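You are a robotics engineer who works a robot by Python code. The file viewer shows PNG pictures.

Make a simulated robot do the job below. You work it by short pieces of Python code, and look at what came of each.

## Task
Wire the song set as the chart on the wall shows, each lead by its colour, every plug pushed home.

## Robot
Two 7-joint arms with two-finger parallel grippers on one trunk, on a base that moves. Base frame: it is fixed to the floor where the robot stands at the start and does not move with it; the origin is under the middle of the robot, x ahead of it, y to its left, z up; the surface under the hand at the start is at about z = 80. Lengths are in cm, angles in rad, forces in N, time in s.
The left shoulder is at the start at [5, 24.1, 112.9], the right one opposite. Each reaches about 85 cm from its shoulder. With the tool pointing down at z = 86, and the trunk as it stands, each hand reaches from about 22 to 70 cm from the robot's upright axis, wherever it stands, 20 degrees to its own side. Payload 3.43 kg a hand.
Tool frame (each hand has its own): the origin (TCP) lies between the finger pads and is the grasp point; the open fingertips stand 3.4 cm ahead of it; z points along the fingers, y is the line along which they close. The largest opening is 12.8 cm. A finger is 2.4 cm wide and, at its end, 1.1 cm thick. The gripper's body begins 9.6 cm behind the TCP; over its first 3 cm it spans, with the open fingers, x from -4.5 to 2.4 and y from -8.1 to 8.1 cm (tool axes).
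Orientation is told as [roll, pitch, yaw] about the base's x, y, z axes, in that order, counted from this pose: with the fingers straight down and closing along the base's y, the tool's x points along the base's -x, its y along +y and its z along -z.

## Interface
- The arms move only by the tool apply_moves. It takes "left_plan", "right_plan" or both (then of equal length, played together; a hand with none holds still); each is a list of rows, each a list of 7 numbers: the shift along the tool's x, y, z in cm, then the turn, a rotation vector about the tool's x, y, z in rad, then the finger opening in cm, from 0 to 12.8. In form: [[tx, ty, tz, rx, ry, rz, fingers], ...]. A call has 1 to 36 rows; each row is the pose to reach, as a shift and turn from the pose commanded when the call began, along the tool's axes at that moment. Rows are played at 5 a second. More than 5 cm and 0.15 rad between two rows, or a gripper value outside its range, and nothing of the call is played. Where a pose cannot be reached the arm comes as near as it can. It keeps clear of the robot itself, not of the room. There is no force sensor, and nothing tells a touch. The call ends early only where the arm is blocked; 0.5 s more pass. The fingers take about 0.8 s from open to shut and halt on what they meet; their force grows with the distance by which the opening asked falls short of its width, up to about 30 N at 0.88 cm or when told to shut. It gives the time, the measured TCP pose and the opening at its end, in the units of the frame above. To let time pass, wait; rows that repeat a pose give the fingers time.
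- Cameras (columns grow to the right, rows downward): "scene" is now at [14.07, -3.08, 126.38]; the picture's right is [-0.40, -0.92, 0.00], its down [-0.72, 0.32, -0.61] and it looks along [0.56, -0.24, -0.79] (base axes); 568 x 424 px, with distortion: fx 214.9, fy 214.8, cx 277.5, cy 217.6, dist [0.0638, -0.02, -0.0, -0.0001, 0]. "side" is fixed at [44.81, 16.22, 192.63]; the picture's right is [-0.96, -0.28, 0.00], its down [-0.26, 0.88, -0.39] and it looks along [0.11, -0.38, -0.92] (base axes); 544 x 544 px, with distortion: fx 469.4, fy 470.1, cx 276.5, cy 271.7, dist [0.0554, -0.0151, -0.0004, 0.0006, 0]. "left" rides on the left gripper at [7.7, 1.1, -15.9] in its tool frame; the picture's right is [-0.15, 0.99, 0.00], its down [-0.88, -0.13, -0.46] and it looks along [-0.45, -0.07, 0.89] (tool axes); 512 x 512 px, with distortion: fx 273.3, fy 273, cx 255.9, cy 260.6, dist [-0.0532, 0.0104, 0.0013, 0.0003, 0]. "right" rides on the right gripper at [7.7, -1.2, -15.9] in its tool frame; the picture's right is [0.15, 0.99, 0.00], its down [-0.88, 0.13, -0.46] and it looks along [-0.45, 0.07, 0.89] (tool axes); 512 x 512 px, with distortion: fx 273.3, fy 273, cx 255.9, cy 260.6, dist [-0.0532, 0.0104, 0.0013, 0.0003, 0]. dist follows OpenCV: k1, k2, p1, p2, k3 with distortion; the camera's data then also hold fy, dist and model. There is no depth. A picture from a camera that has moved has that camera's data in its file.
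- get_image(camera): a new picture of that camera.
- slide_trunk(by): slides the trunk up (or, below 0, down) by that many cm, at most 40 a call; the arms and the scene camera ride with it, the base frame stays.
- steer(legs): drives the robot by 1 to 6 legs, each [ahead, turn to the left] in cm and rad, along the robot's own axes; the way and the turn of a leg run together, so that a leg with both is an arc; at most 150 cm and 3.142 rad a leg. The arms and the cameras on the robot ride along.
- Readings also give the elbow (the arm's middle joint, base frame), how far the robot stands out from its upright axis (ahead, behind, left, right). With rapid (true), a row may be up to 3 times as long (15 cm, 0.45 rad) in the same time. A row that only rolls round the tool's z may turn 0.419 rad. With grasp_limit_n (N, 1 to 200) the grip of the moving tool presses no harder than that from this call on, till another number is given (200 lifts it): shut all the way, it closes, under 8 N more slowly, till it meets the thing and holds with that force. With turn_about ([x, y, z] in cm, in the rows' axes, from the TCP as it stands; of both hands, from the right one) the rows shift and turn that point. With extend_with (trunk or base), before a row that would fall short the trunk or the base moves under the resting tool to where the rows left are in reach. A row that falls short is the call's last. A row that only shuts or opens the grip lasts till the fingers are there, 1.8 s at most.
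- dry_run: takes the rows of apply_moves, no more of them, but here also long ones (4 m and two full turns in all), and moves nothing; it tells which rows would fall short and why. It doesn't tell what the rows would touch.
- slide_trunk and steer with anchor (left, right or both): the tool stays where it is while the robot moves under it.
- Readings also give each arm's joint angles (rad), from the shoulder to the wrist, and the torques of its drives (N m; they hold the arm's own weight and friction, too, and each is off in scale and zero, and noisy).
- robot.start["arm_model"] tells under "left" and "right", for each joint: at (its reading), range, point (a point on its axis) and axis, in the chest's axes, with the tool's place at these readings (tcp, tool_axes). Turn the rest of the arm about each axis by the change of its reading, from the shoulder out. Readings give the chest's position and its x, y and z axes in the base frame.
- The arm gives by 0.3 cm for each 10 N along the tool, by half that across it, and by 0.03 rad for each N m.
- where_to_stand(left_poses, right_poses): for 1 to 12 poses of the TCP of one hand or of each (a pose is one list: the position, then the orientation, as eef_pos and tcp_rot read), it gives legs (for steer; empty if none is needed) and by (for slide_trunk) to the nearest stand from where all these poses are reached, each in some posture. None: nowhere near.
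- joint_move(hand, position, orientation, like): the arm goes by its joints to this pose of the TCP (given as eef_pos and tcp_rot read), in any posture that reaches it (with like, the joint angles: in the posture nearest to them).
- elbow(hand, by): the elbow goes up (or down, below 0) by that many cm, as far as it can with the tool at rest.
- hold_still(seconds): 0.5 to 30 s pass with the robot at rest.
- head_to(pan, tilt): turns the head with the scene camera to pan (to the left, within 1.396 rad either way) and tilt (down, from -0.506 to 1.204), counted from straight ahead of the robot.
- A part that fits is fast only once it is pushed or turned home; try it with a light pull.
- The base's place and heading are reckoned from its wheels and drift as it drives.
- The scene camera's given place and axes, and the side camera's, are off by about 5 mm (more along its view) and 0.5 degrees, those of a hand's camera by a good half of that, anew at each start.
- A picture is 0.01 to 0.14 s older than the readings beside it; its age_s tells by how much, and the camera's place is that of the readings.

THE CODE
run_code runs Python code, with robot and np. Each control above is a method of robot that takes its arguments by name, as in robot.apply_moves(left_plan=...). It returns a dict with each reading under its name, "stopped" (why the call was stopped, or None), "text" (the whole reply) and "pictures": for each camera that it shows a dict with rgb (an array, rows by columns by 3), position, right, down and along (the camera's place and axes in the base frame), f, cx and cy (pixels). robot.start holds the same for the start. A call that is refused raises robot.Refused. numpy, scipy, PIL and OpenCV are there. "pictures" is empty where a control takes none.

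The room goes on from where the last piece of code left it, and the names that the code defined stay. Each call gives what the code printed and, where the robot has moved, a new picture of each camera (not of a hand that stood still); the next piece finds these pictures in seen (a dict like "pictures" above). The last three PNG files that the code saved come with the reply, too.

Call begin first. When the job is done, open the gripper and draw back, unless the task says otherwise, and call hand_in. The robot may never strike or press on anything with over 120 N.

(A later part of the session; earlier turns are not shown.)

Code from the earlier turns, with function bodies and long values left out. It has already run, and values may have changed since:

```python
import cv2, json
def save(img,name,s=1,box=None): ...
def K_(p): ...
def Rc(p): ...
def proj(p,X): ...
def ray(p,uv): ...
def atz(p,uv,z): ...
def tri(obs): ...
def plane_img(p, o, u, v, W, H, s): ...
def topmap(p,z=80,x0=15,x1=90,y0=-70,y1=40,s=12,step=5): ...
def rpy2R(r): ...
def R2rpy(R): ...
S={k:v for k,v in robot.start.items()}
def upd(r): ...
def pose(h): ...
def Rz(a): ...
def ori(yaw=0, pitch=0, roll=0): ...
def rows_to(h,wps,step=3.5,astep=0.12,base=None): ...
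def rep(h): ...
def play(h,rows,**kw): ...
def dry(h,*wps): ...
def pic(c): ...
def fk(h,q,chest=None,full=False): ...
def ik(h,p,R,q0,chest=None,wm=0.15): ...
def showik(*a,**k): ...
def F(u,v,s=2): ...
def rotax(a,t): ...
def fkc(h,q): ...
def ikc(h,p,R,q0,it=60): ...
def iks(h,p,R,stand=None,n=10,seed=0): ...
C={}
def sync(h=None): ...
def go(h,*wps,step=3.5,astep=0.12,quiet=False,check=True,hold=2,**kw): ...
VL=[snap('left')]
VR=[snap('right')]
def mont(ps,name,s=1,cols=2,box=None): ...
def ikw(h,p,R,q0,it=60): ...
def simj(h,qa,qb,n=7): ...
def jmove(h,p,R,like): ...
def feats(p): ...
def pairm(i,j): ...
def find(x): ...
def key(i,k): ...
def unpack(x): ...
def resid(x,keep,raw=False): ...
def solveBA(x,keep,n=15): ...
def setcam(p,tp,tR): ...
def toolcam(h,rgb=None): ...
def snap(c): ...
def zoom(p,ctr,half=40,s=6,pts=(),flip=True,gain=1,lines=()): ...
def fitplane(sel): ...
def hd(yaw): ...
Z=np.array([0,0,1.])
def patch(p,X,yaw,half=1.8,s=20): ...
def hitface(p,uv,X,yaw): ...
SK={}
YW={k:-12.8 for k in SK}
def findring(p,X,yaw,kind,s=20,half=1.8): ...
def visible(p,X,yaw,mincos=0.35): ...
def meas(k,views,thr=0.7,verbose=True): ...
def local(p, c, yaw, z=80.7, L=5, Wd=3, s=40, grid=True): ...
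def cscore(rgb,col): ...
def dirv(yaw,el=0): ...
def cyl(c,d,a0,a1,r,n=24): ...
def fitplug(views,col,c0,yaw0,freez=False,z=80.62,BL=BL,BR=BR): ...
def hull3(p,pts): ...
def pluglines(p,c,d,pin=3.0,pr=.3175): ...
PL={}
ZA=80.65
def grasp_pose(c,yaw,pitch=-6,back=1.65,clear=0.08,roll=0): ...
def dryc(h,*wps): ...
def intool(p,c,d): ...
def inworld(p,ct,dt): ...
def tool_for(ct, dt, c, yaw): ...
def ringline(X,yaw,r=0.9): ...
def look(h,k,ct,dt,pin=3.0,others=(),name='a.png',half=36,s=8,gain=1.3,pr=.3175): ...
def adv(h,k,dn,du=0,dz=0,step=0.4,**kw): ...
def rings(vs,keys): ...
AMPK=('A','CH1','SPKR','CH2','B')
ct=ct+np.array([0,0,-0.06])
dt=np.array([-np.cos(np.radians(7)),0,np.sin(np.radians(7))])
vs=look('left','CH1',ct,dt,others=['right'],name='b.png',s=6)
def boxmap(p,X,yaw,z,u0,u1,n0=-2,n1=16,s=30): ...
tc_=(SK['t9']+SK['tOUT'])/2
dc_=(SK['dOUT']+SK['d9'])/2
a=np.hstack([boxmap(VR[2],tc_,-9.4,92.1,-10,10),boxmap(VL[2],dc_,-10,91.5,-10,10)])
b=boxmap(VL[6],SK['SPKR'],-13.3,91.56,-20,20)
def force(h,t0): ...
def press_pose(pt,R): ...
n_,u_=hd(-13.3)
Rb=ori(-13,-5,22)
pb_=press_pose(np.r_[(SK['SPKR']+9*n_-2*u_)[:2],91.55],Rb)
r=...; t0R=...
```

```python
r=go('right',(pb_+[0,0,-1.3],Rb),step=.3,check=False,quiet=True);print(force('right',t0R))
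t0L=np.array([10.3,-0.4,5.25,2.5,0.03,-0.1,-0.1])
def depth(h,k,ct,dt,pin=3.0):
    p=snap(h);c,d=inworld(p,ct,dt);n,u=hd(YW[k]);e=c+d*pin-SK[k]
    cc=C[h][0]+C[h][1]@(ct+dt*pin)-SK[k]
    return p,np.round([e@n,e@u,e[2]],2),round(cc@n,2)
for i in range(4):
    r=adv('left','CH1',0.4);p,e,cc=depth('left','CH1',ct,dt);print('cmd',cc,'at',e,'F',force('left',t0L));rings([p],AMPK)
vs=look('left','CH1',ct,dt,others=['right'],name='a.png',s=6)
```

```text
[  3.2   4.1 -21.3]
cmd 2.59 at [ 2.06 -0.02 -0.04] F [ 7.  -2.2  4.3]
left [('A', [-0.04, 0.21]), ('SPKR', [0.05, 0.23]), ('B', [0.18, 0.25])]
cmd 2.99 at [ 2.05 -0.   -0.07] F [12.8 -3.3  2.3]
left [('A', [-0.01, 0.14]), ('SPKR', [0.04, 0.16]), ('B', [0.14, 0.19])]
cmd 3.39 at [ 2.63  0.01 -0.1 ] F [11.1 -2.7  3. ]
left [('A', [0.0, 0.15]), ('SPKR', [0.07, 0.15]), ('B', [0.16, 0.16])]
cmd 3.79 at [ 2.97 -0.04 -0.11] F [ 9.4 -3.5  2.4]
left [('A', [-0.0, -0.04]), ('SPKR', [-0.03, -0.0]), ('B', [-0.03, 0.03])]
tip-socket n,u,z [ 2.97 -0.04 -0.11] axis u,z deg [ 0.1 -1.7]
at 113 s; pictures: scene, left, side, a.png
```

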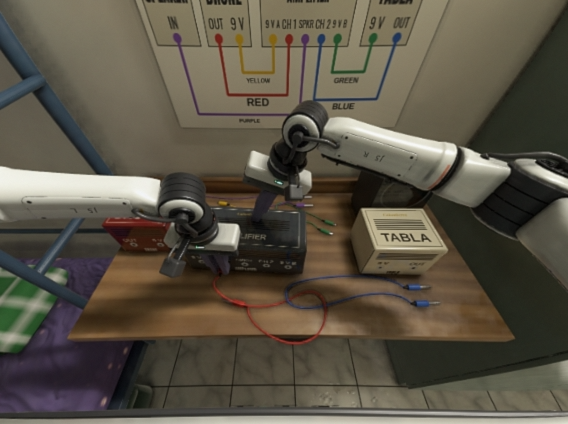

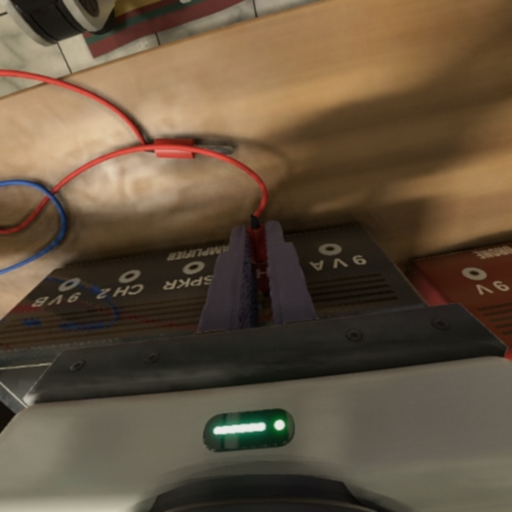

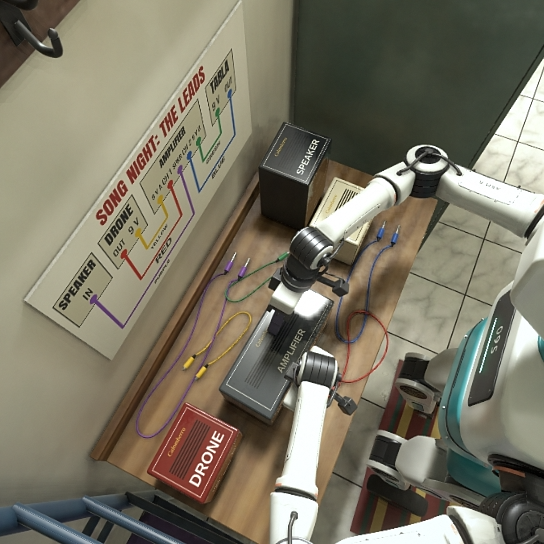

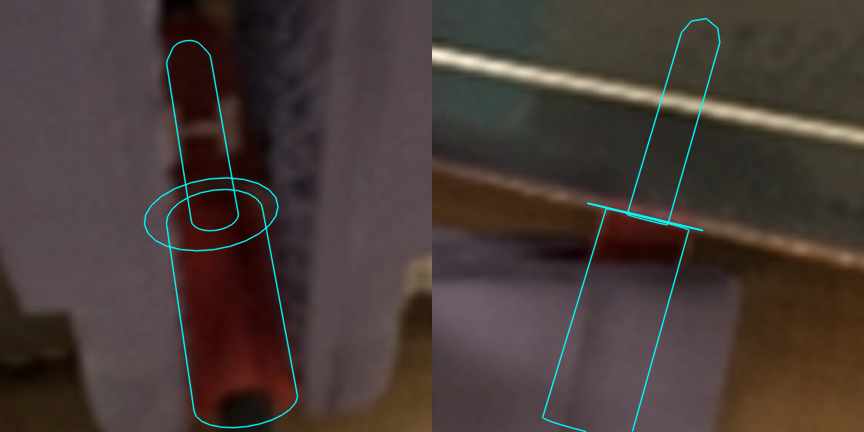

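```python
for dn in(0.3,0.3,-0.7,-0.7,-0.35):
    r=adv('left','CH1',dn);p,e,cc=depth('left','CH1',ct,dt);print('cmd',cc,'at',e,'F',force('left',t0L));rings([p],AMPK)
```

```text
cmd 4.09 at [ 2.98 -0.05 -0.16] F [15.1 -5.8  0.8]
left [('A', [-0.01, -0.08]), ('SPKR', [-0.04, -0.05]), ('B', [-0.03, -0.03])]
cmd 4.39 at [ 3.08  0.   -0.16] F [19.3 -7.  -0.5]
left [('A', [0.0, 0.14]), ('SPKR', [0.06, 0.14]), ('B', [0.15, 0.13])]
cmd 3.69 at [ 3.05 -0.09 -0.17] F [10.5 -4.6  1.4]
left [('A', [-0.07, 0.04]), ('SPKR', [-0.05, 0.04]), ('B', [-0.04, 0.03])]
cmd 2.99 at [ 3.04 -0.12 -0.09] F [-1.  0.  7.]
left [('A', [-0.1, 0.07]), ('SPKR', [-0.1, 0.1]), ('B', [-0.07, 0.11])]
cmd 2.64 at [ 3.07 -0.09 -0.02] F [-7.3  2.1  8.4]
left [('A', [-0.09, 0.18]), ('SPKR', [-0.04, 0.19]), ('B', [0.03, 0.18])]
at 116 s; pictures: scene, side
```

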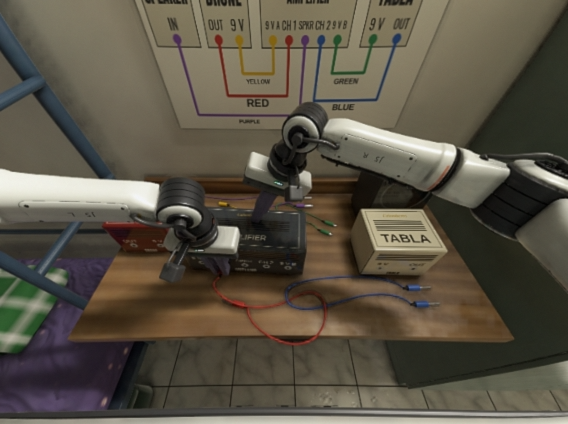

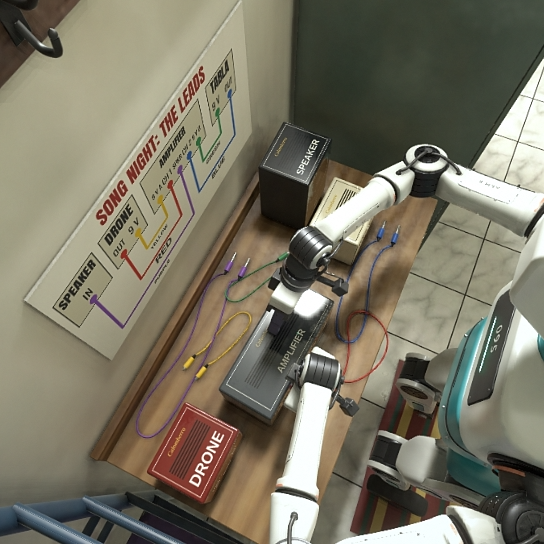

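```python
r=adv('left','CH1',0.55);print(force('left',t0L))
r=go('left',(None,None,3.2),check=False,hold=1,quiet=True)
r=go('left',(C['left'][0]-0.7*n_+4*Z,None),(C['left'][0]-3*n_+8*Z,None),step=1.5,check=False)
r=go('right',(pb_+[0,0,4],Rb),step=1.5,check=False)
r=go('right',([44,-28,104],ori(-10,-8)))
r=go('left',([40,0,96],ori(20,-15),8))
p=snap('left');save(zoom(p,proj(p,SK['CH1']-2*n_)[0],70,5,gain=1.3,lines=pluglines(p,SK['CH1'],n_,0.4)),'a.png');rings([p],AMPK)
```

```text
[ 2.4 -1.3  1.8]
left pos [42.31 -1.73 95.04] rpy [  0.06  -6.07 -13.35] w 3.17 q [ 1.69  0.75 -1.72  2.19 -1.65  1.44 -1.77] elb [38.55, 28.32, 121.64] t 121.3
right pos [ 53.54 -13.19  99.22] rpy [ 21.89  -4.93 -12.83] w 0.01 q [ 1.44  0.27 -1.34  1.5  -1.67  1.37 -1.9 ] elb [33.08, -45.91, 115.71] t 122.6
right pos [ 44.09 -28.04 104.12] rpy [-0.06 -8.08 -9.91] w 0.01 q [ 1.63  0.58 -1.36  1.92 -1.58  1.75 -1.79] elb [28.41, -54.06, 120.93] t 124.5
left pos [40.06  0.1  96.17] rpy [ -0.06 -14.9   20.  ] w 7.97 q [ 1.74  0.71 -1.74  2.36 -1.74  1.58 -0.98] elb [39.27, 27.54, 122.55] t 126.9
left [('A', [-0.06, 0.14]), ('SPKR', [-0.01, 0.16]), ('CH2', [0.02, 0.17]), ('B', [0.05, 0.18])]
at 127 s; pictures: scene, right, left, side, a.png
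```

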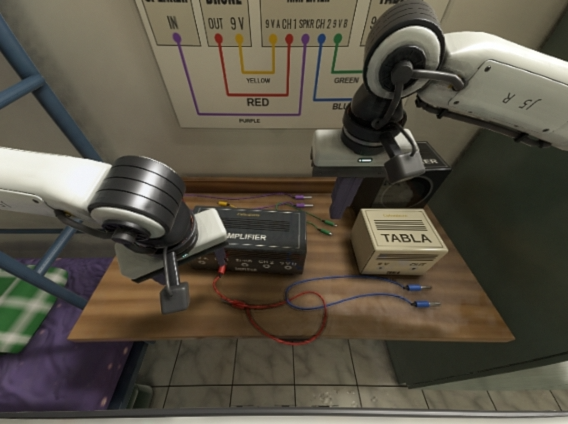

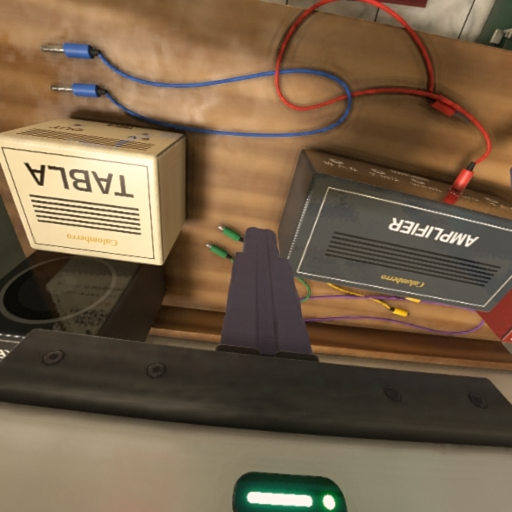

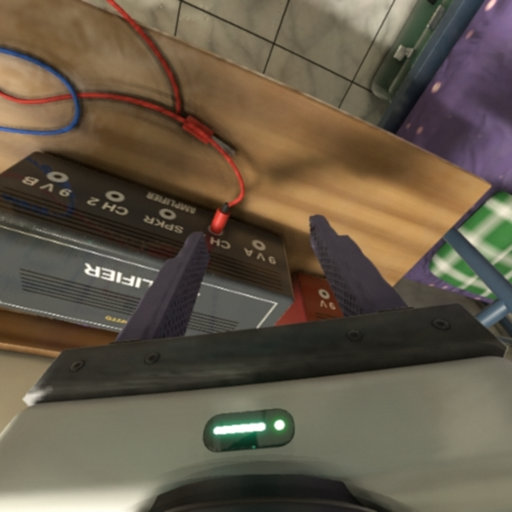

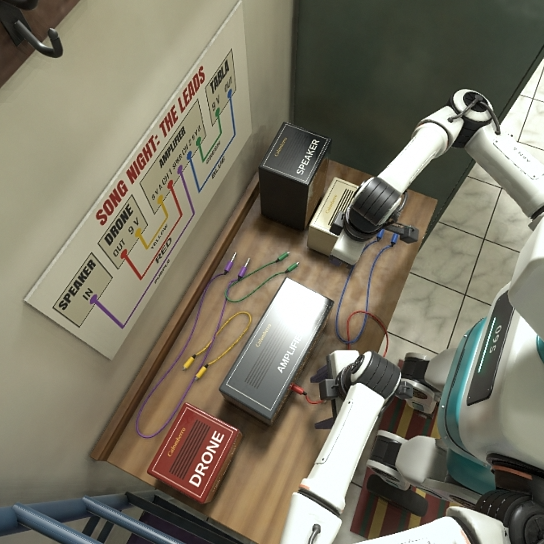

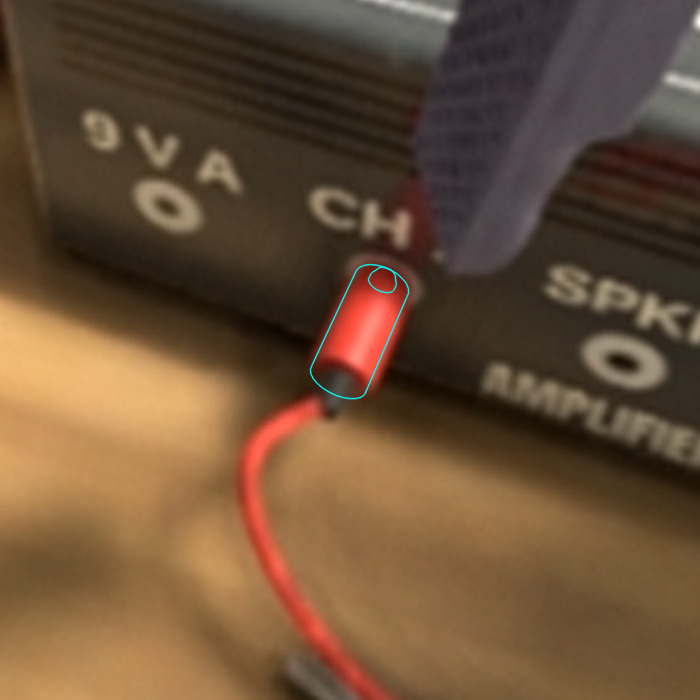

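```python
pside=p
p_,R_=grasp_pose(*PL['rB'][:2])
r=go('left',(p_+[0,0,11],ori(55,-8),5),(p_+[0,0,7],R_))
p=snap('left');f=fitplug([p],'red',*PL['rB'][:2],z=80.8);print(f,PL['rB'])
save(np.hstack([zoom(q_,proj(q_,f[0])[0],70,4,gain=1.1) for q_ in(p,pside)]),'a.png')
```

```text
left pos [36.79 -6.38 90.68] rpy [ 0.23 -5.96 72.99] w 4.97 q [ 1.54  0.47 -1.74  2.13 -1.69  1.53 -0.04] elb [42.17, 20.57, 118.87] t 129.4
(array([37.9855, -4.5137, 80.8   ]), np.float64(64.77177240711843), np.float64(0.223), 1) (array([37.3544, -4.3984, 80.8404]), np.float64(72.97815409269788), np.float64(0.061), 6)
at 129 s; pictures: scene, left, side, a.png
```

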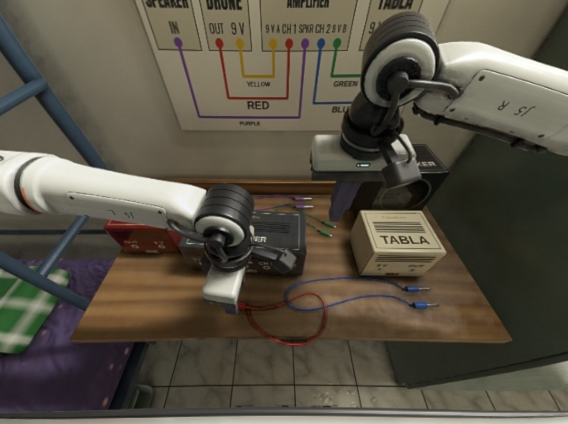

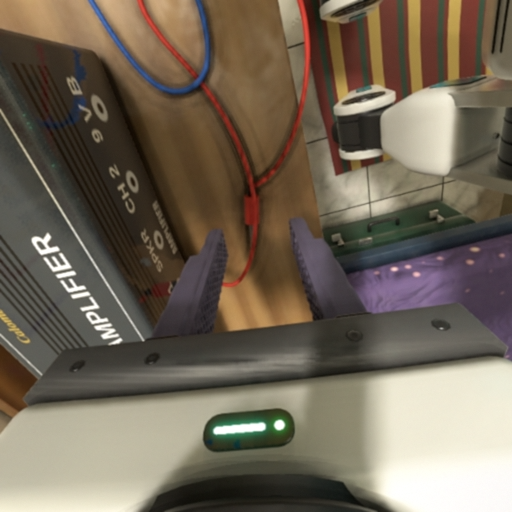

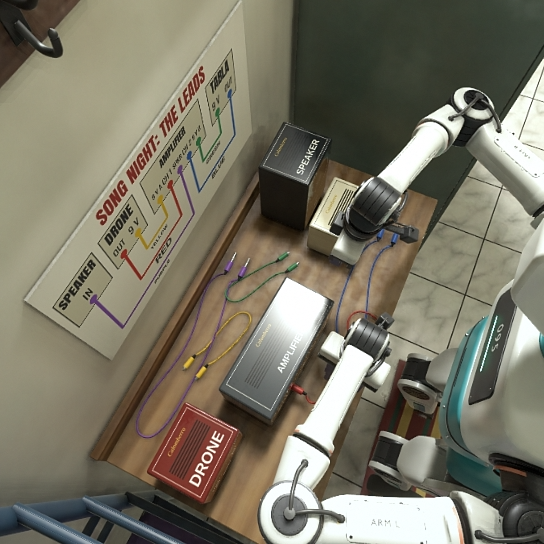

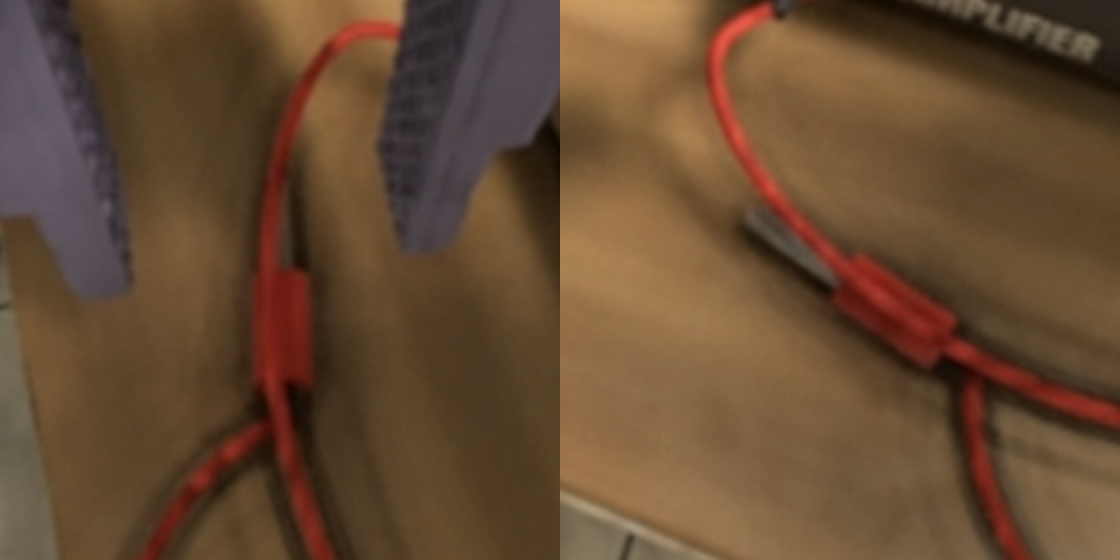

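```python
save(np.hstack([topmap(q_,80.4,28,50,-24,4,22,2) for q_ in(p,pside)]),'a.png')
```

```text
at 129 s; pictures: a.png
```

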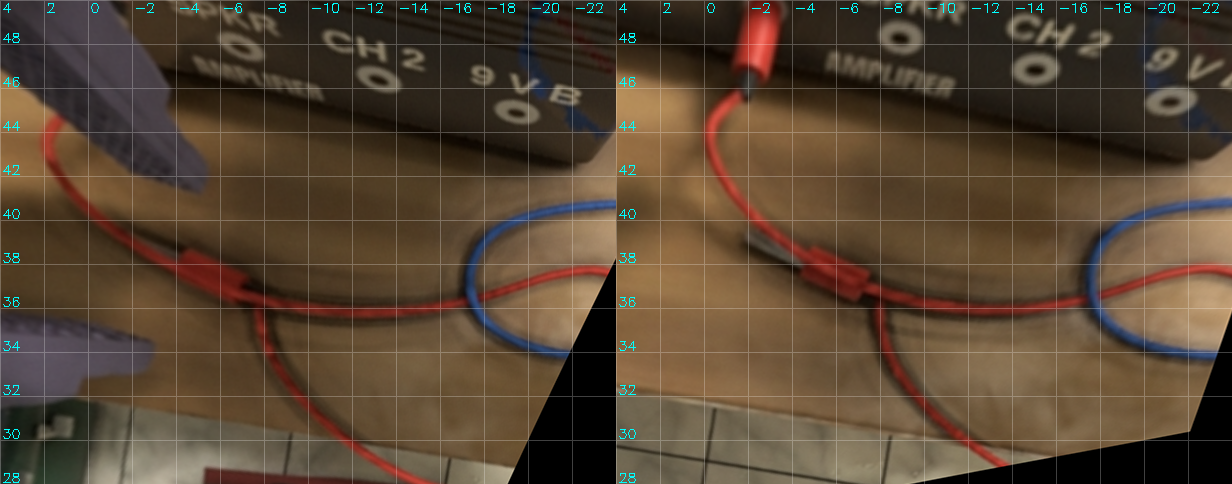

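```python
pp_,Rp_=grasp_pose([33.1,-8.65],22,pitch=-3,back=0,clear=0.0)
r=go('left',(pp_+[0,0,4],Rp_,2.0))
p=snap('left');c=np.array([33.1,-8.65,80.25])
r=go('left',(pp_,Rp_),step=1.5)
p2=snap('left')
save(np.hstack([zoom(q_,proj(q_,c)[0],60,4,gain=1.2,pts=[c]) for q_ in(p,p2)]),'a.png')
```

```text
left pos [32.95 -8.71 87.38] rpy [ 0.17 -3.15 22.  ] w 2.01 q [ 1.5   0.39 -1.83  2.21 -1.83  1.42 -0.74] elb [42.48, 18.09, 117.41] t 131.5
left pos [32.93 -8.71 83.48] rpy [ 0.11 -3.21 22.  ] w 2.01 q [ 1.43  0.38 -1.9   2.15 -1.94  1.37 -0.74] elb [42.31, 18.04, 114.9] t 132.8
at 133 s; pictures: scene, left, side, a.png
```

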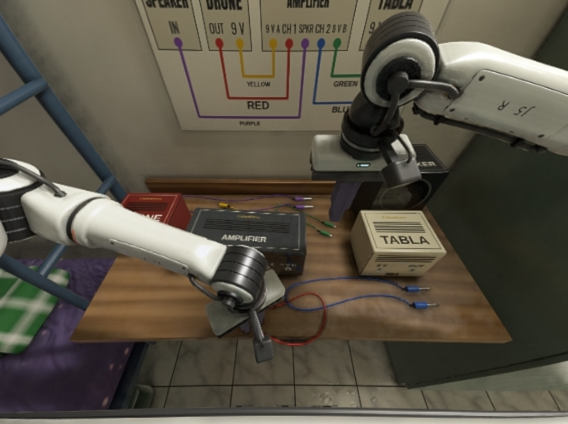

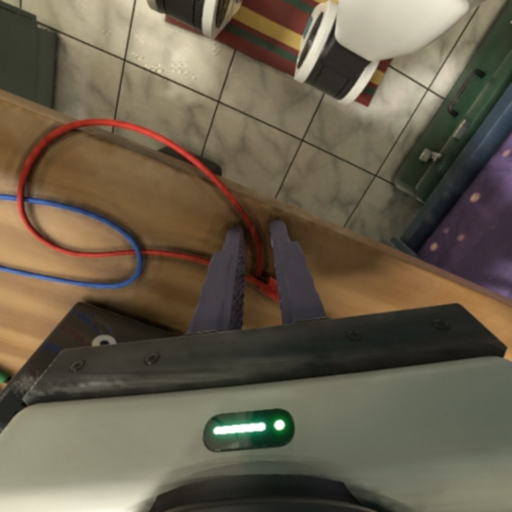

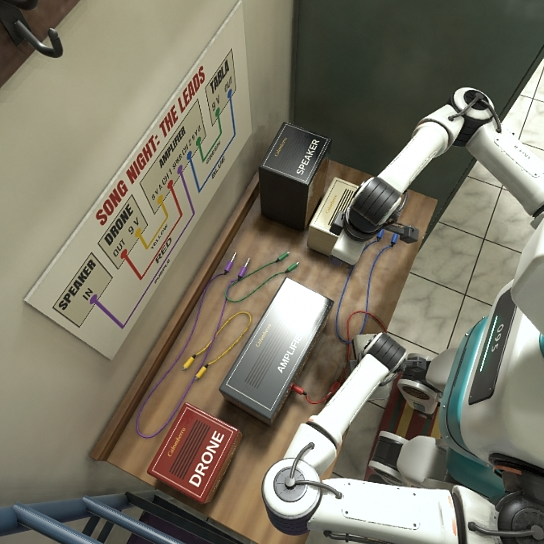

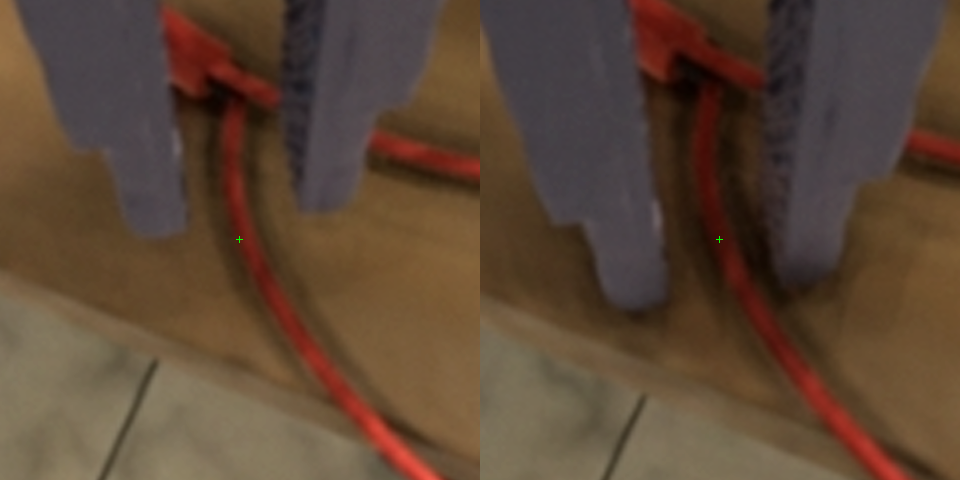

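```python
r=go('left',(None,None,0),check=False,hold=1)
r=go('left',([31,-9.5,83.8],ori(30,-3)),([29.5,-9,84.2],ori(45,-3)),step=1,astep=0.06)
```

```text
left pos [32.94 -8.71 83.47] rpy [ 0.11 -3.21 22.06] w 0.32 q [ 1.43  0.38 -1.9   2.15 -1.94  1.37 -0.74] elb [42.14, 17.67, 114.74] t 133.8
left pos [29.53 -8.98 84.38] rpy [ 0.11 -2.86 44.81] w 0.32 q [ 1.38  0.33 -1.86  2.22 -1.94  1.46 -0.25] elb [42.25, 16.59, 113.44] t 135.9
at 136 s; pictures: scene, left, side
```

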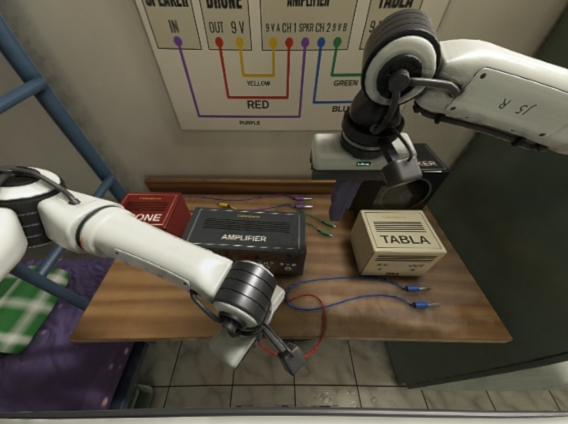

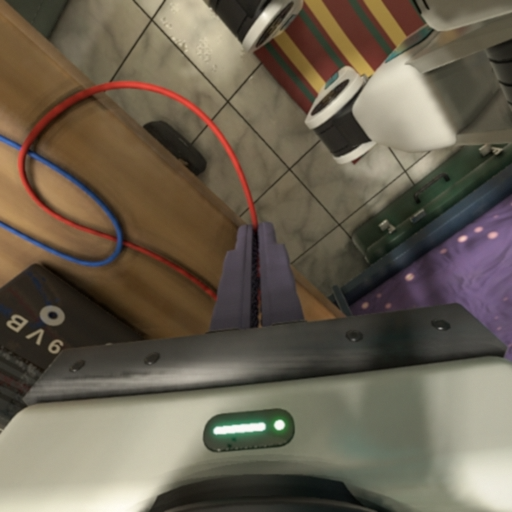

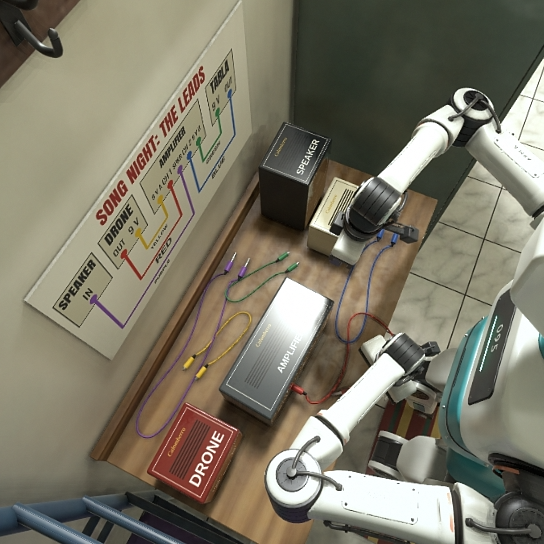

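```python
r=go('left',([30,-8,87],ori(45,-3)),([34.5,1,87],ori(50,-1)),([38,7,86.5],ori(45,-3)),step=2)
p=snap('right');pr2=snap('scene')
r=go('left',([38,7,83.8],ori(45,-3)),step=1.2)
r=go('left',(None,None,2.5),check=False,quiet=True)
r=go('left',([38,7,90],ori(45,-3)),step=2)
```

```text
left pos [38.02  6.82 86.53] rpy [-0.17 -3.21 44.86] w 0.32 q [ 1.51  1.   -1.9   2.33 -1.91  1.36 -0.82] elb [34.17, 34.82, 117.76] t 139.0
left pos [37.99  7.04 83.74] rpy [-0.17 -3.04 45.03] w 0.32 q [ 1.44  0.99 -1.93  2.29 -1.98  1.31 -0.82] elb [33.85, 34.65, 116.88] t 140.2
left pos [38.    7.01 89.91] rpy [-0.17 -3.04 45.03] w 2.5 q [ 1.59  1.02 -1.85  2.37 -1.79  1.41 -0.83] elb [33.43, 35.17, 119.33] t 142.7
at 143 s; pictures: scene, left, side
```

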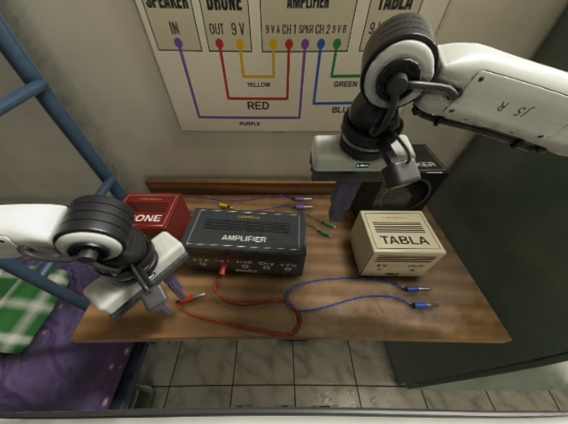

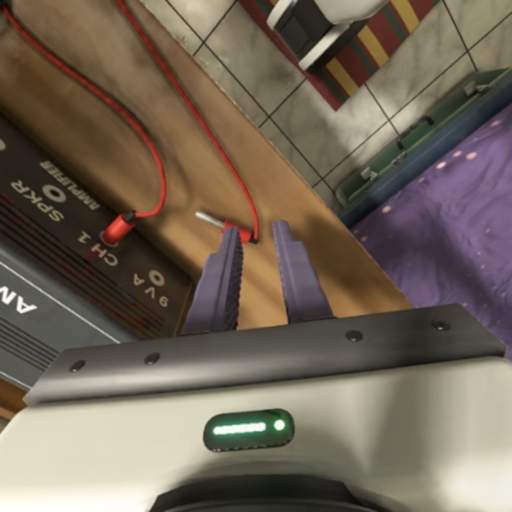

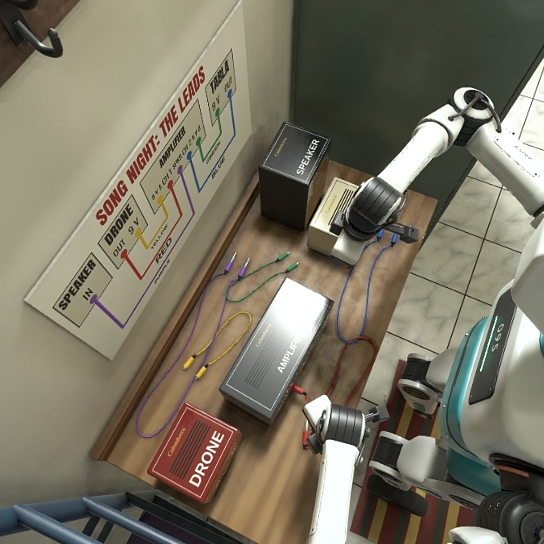

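```python
p1=snap('left');a=atz(p1,(226,226),80.65);b=atz(p1,(196,213),80.65);yw=np.degrees(np.arctan2(*(b-a)[[1,0]]));print(a,b,yw)
p_,R_=grasp_pose(a,yw)
r=go('left',(p_+[0,0,7],ori(0,-3),3.4),(p_+[0,0,3.5],R_))
p=snap('left');f=fitplug([p],'red',a,yw,z=80.75);print(f)
save(np.hstack([zoom(q_,proj(q_,f[0])[0],60,4,lines=pluglines(q_,np.r_[f[0][:2],80.7],dirv(f[1]))) for q_ in(p,p1)]),'a.png')
```

```text
[41.1454  5.731  80.65  ] [41.7318  2.6142 80.65  ] -79.3443425722622
DRY: left hand would fall short: row 8 (row 8: joint 3, 7 at its end (1 is at the shoulder); short by 0.3 cm and 0.122 rad; another posture of the arm reaches the last pose; with extend_with the robot looks for a place from which the rows are in reach)
(array([41.2288,  6.2925, 80.75  ]), np.float64(-66.14626629306295), np.float64(0.479), 1)
at 143 s; pictures: scene, side, a.png
```

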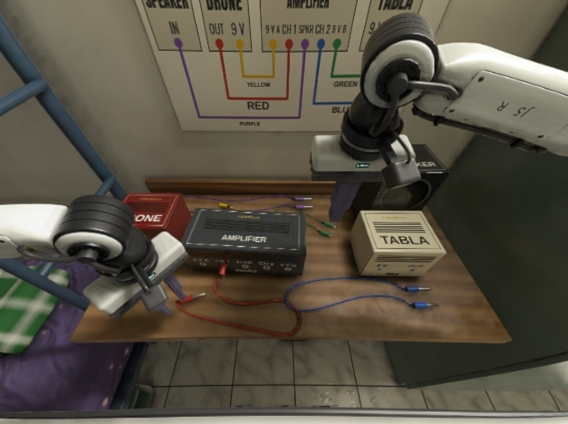

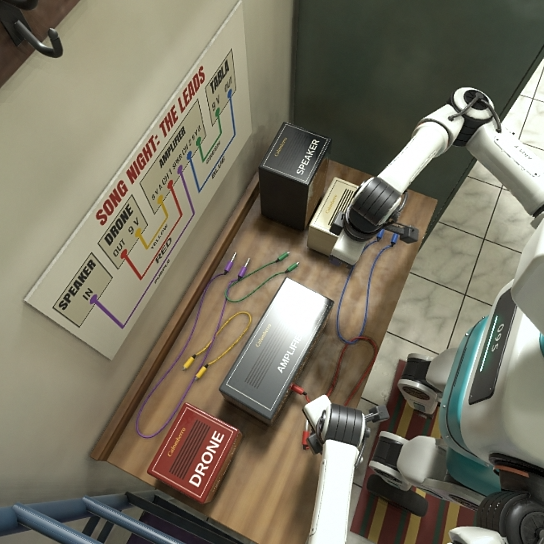

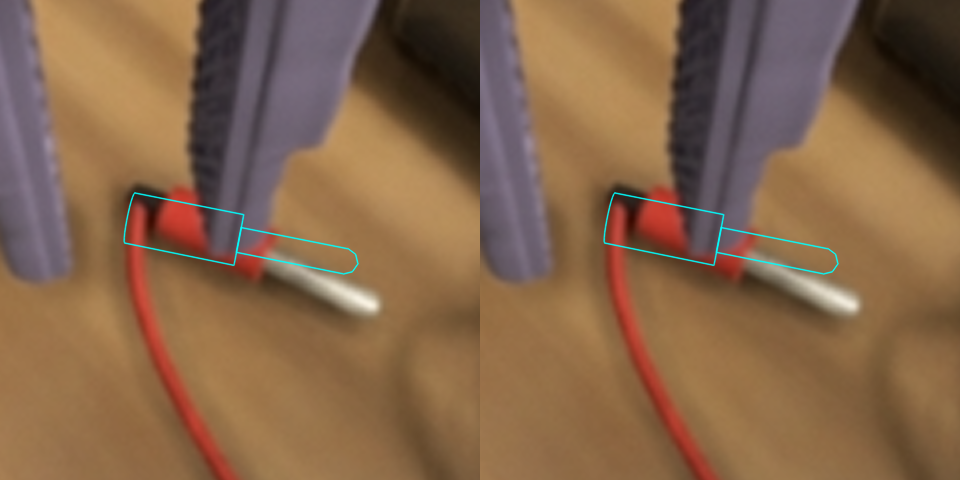

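```python
a=atz(p1,(223.5,225.5),80.65);b=atz(p1,(196,213),80.65);yw=np.degrees(np.arctan2(*(b-a)[[1,0]]));mid=a+1.65*dirv(yw);print(a,b,yw,mid)
p_,R_=grasp_pose(mid,-70,pitch=-3,back=0)
r=go('left',(p_+[0,0,7],ori(0,-3),2.4),(p_+[0,0,3.5],R_))
if r:
    p=snap('left');f=fitplug([p],'red',a,yw,z=80.75);print(f)
    save(np.hstack([zoom(q_,proj(q_,f[0])[0],60,4,lines=pluglines(q_,np.r_[f[0][:2],80.7],dirv(f[1]))) for q_ in(p,p1)]),'a.png')
```

```text
[41.2479  5.5002 80.65  ] [41.7318  2.6142 80.65  ] -80.48091726651595 [41.5208  3.873  80.65  ]
left pos [41.4   4.05 87.09] rpy [  0.06  -2.81 -70.07] w 2.41 q [ 1.59  0.93 -1.93  2.18 -1.78  1.23 -2.92] elb [35.61, 33.26, 119.56] t 146.8
(array([41.34  ,  5.2185, 80.75  ]), np.float64(-81.46485943095269), np.float64(0.227), 1)
at 147 s; pictures: scene, left, side, a.png
```

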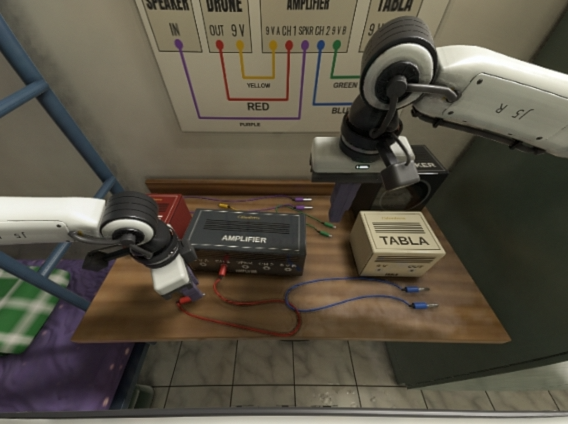

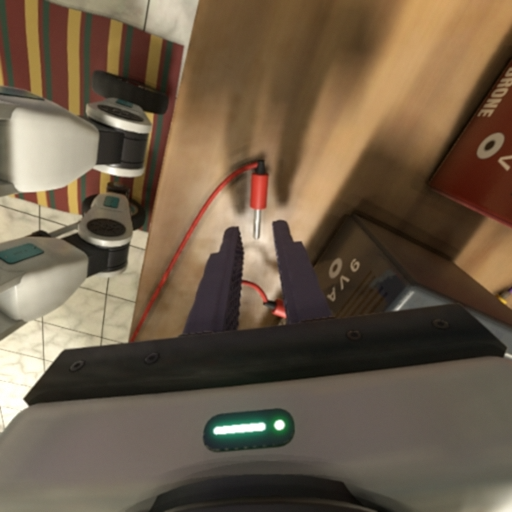

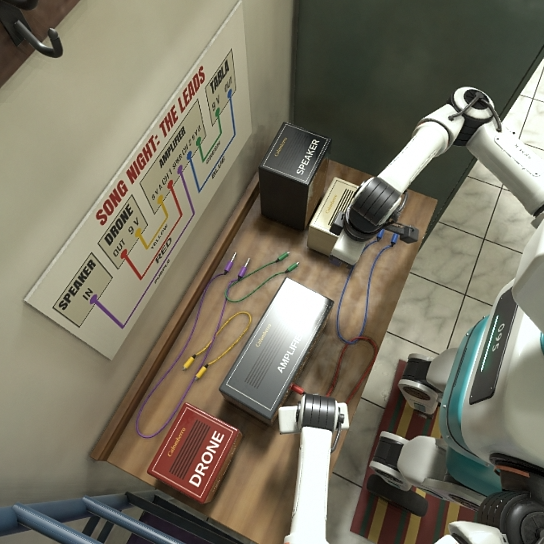

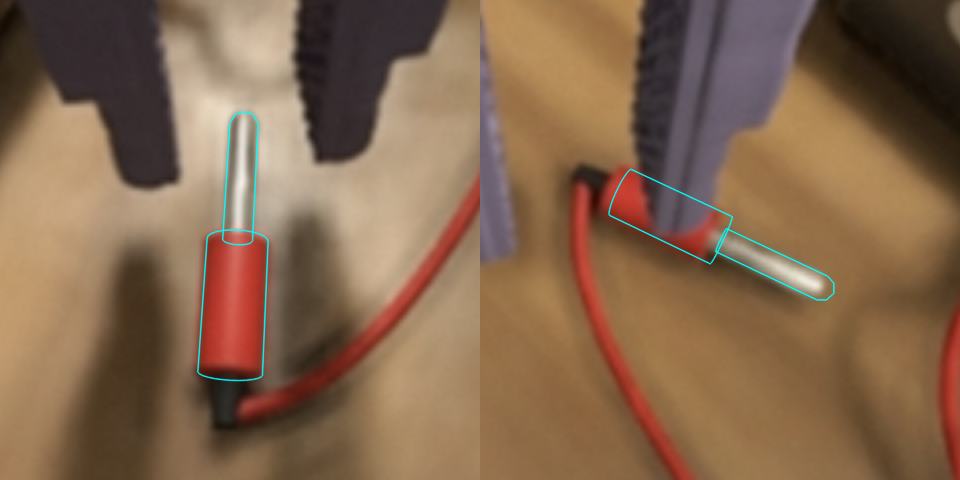

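```python
cB,yB=f[0],f[1]
g=np.r_[cB[:2],ZA]-1.55*dirv(yB)
p_,R_=grasp_pose(g,-71,pitch=-5,back=0)
r=go('left',(p_+[0,0,2.5],R_,2.4),(p_,R_),step=1.2)
pre=snap('left')
r=go('left',(None,None,0),check=False,hold=1)
pg_=snap('left')
r=go('left',(p_+[0,0,4],R_),step=1.5,check=False)
p=snap('left')
ct,dt=intool(pre,g+1.55*dirv(-71),dirv(-71));print(ct,dt);ct[1]=0.03;dt[1]=0
save(np.hstack([zoom(q_,proj(q_,inworld(q_,ct,dt)[0])[0],50,5,lines=pluglines(q_,*inworld(q_,ct,dt))) for q_ in(pre,pg_,p)]),'a.png')
```

```text
left pos [40.96  6.99 83.72] rpy [ -0.4   -4.76 -70.93] w 2.41 q [ 1.55  1.04 -2.01  2.19 -1.87  1.12 -3.01] elb [32.72, 35.51, 118.76] t 148.5
left pos [40.91  6.96 83.68] rpy [  0.11  -5.16 -71.16] w 1.27 q [ 1.54  1.04 -2.02  2.2  -1.88  1.12 -3.  ] elb [32.92, 35.59, 118.79] t 149.5
left pos [41.01  7.16 87.51] rpy [  0.11  -5.04 -71.05] w 1.27 q [ 1.78  1.04 -2.14  2.25 -1.74  1.12 -3.01] elb [32.65, 35.84, 122.13] t 150.6
[-1.5739  0.0246  3.2604] [-0.9965 -0.0001  0.0831]
at 151 s; pictures: scene, left, side, a.png
```

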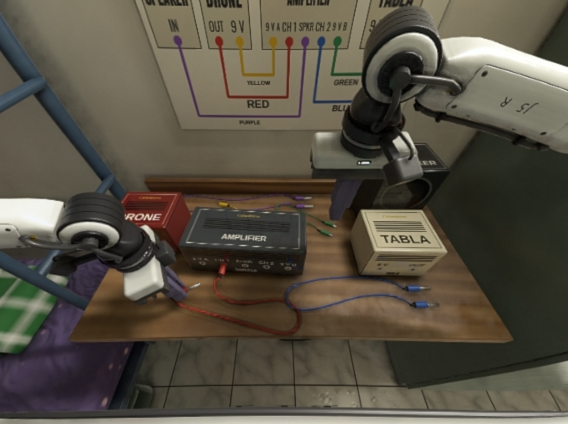

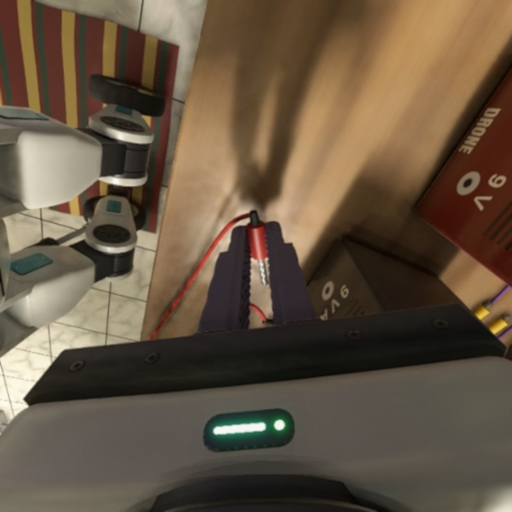

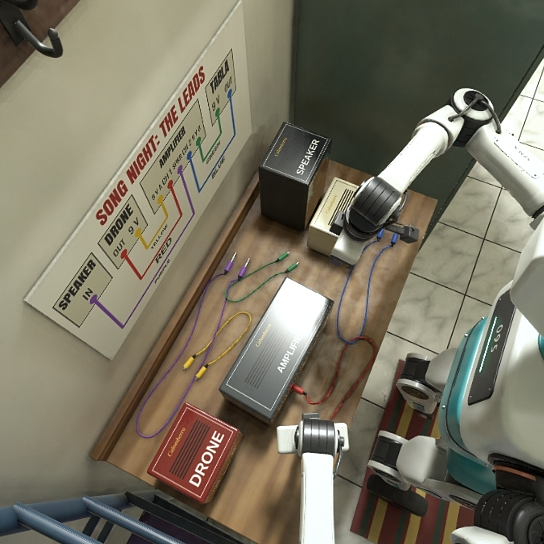

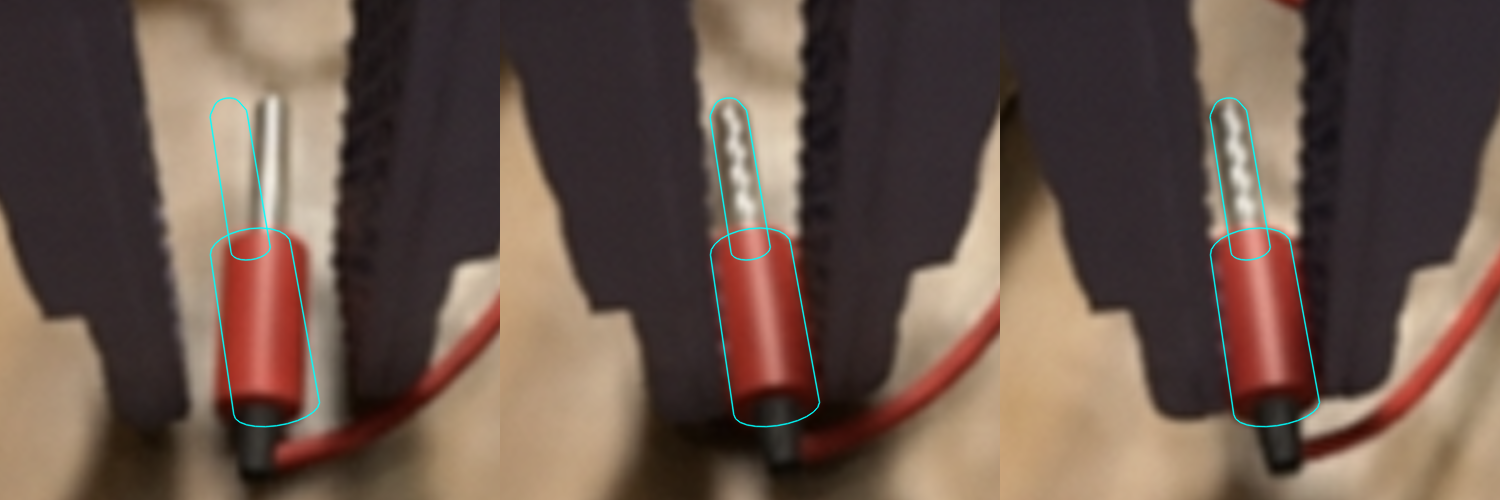

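```python
ct=ct+np.array([-0.03,0,-0.04])
r=go('left',([43,9,89],ori(-10,-5)),step=2)
r=upd(robot.steer(legs=[[7.5,0]],anchor='left'));sync();rep('left');rep('right');print(S['robot x, y, heading'],S['chest position'])
r=go('left',([48,18,88],ori(-10,-5)),step=2)
```

```text
left pos [43.04  9.01 88.97] rpy [ 0.   -4.98 -9.85] w 1.27 q [ 1.79  1.08 -2.08  2.24 -1.77  1.23 -1.96] elb [32.05, 36.56, 121.77] t 152.9
left pos [43.23  9.07 88.91] rpy [ 0.   -4.98 -9.91] w 1.27 q [ 1.77  1.22 -2.1   2.51 -1.9   1.29 -1.83] elb [36.11, 37.71, 120.75] t 154.9
right pos [ 51.68 -29.19 104.18] rpy [-0.06 -8.08 -9.91] w 0.01 q [ 1.62  0.58 -1.36  1.92 -1.58  1.75 -1.8 ] elb [35.88, -55.03, 120.8] t 154.9
[10.73, -11.02, -0.161] [10.61, -11.25, 119.09]
left pos [47.95 18.01 88.09] rpy [ 0.   -4.98 -9.91] w 1.27 q [ 1.78  1.5  -2.09  2.31 -1.84  1.27 -2.31] elb [28.03, 41.66, 119.13] t 156.7
at 157 s; pictures: scene, right, left, side
```

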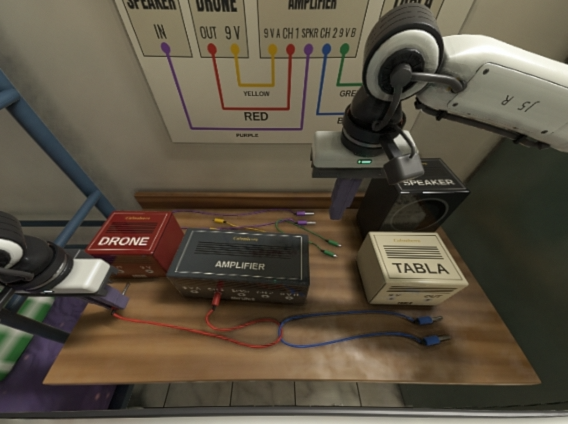

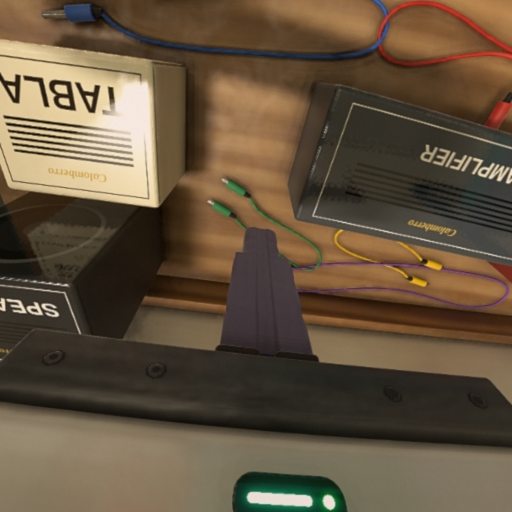

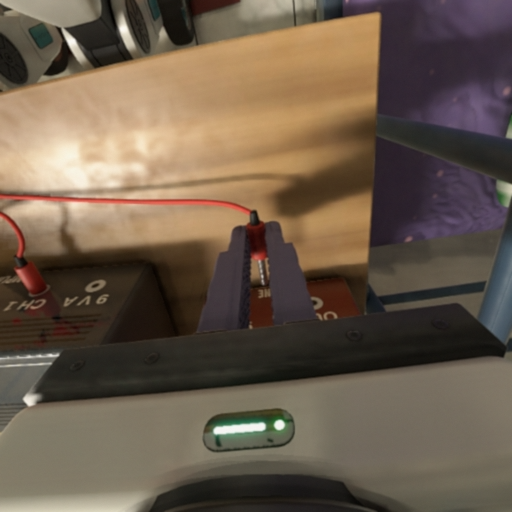

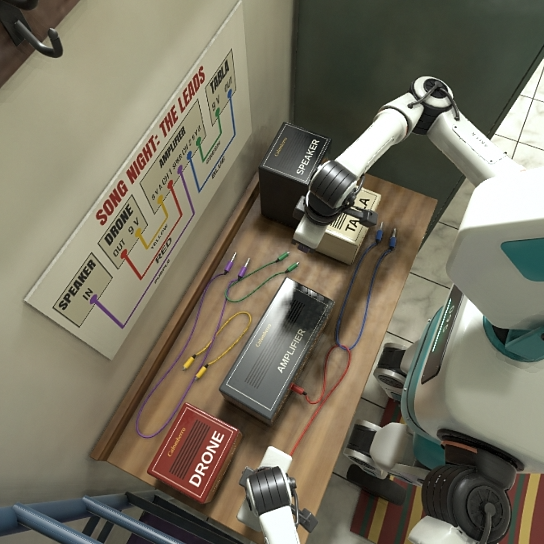

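```python
n_,u_=hd(YW['dOUT'])
pi_,Ri_=tool_for(ct,dt,SK['dOUT']-5.0*n_,YW['dOUT'])
r=go('left',(pi_+2*Z-1*n_-3.5*u_,Ri_),step=2);va=snap('left')
r=go('left',(pi_,Ri_),step=1.5)
r=go('right',([46,-12,102],ori(30,-18),7),([46,5,96],ori(55,-28)))
def resock(keys,views,upd_=True,thr=.8):
    D=[]
    for q_ in views:
        for k in keys:
            if visible(q_,SK[k],YW[k],.25):
                Y,sc=findring(q_,SK[k],YW[k],1 if k[0]=='t' else 0)
                if sc>thr:
                    X=atz(q_,proj(q_,Y)[0],SK[k][2]);n,u=hd(YW[k]);print('  ',q_['hand'],k,'dn,du',np.round([(X-SK[k])@n,(X-SK[k])@u],2),round(sc,2));D.append(X-SK[k])
    if D and upd_:
        d=np.median(D,0)
        for k in keys: SK[k]=SK[k]+d
vs=look('left','dOUT',ct,dt,others=['right'])
resock(['dOUT','d9'],[va]+vs,False,.7)
```

```text
left pos [48.26 18.61 89.14] rpy [ 0.   -4.98 -9.91] w 1.27 q [ 1.8   1.53 -2.06  2.3  -1.8   1.31 -2.35] elb [27.8, 41.75, 118.99] t 157.5
left pos [49.69 22.11 87.31] rpy [ 0.   -4.98 -9.91] w 1.27 q [ 1.75  1.56 -2.07  2.19 -1.81  1.25 -2.48] elb [26.39, 42.16, 118.46] t 158.6
right pos [45.79  4.91 95.88] rpy [ -0.29 -27.73  55.18] w 7.02 q [ 1.48 -0.16 -1.58  1.75 -2.01  1.25 -2.31] elb [42.59, -34.0, 116.63] t 161.5
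tip-socket n,u,z [-2.24  0.05  0.09] axis u,z deg [0.1 0.3]
   left dOUT dn,du [-0.04 -0.04] 0.76
   left d9 dn,du [-0.04  0.03] 0.93
   right dOUT dn,du [ 0.05 -0.3 ] 0.85
   right d9 dn,du [ 0.09 -0.03] 0.78
at 162 s; pictures: scene, right, left, side, a.png
```

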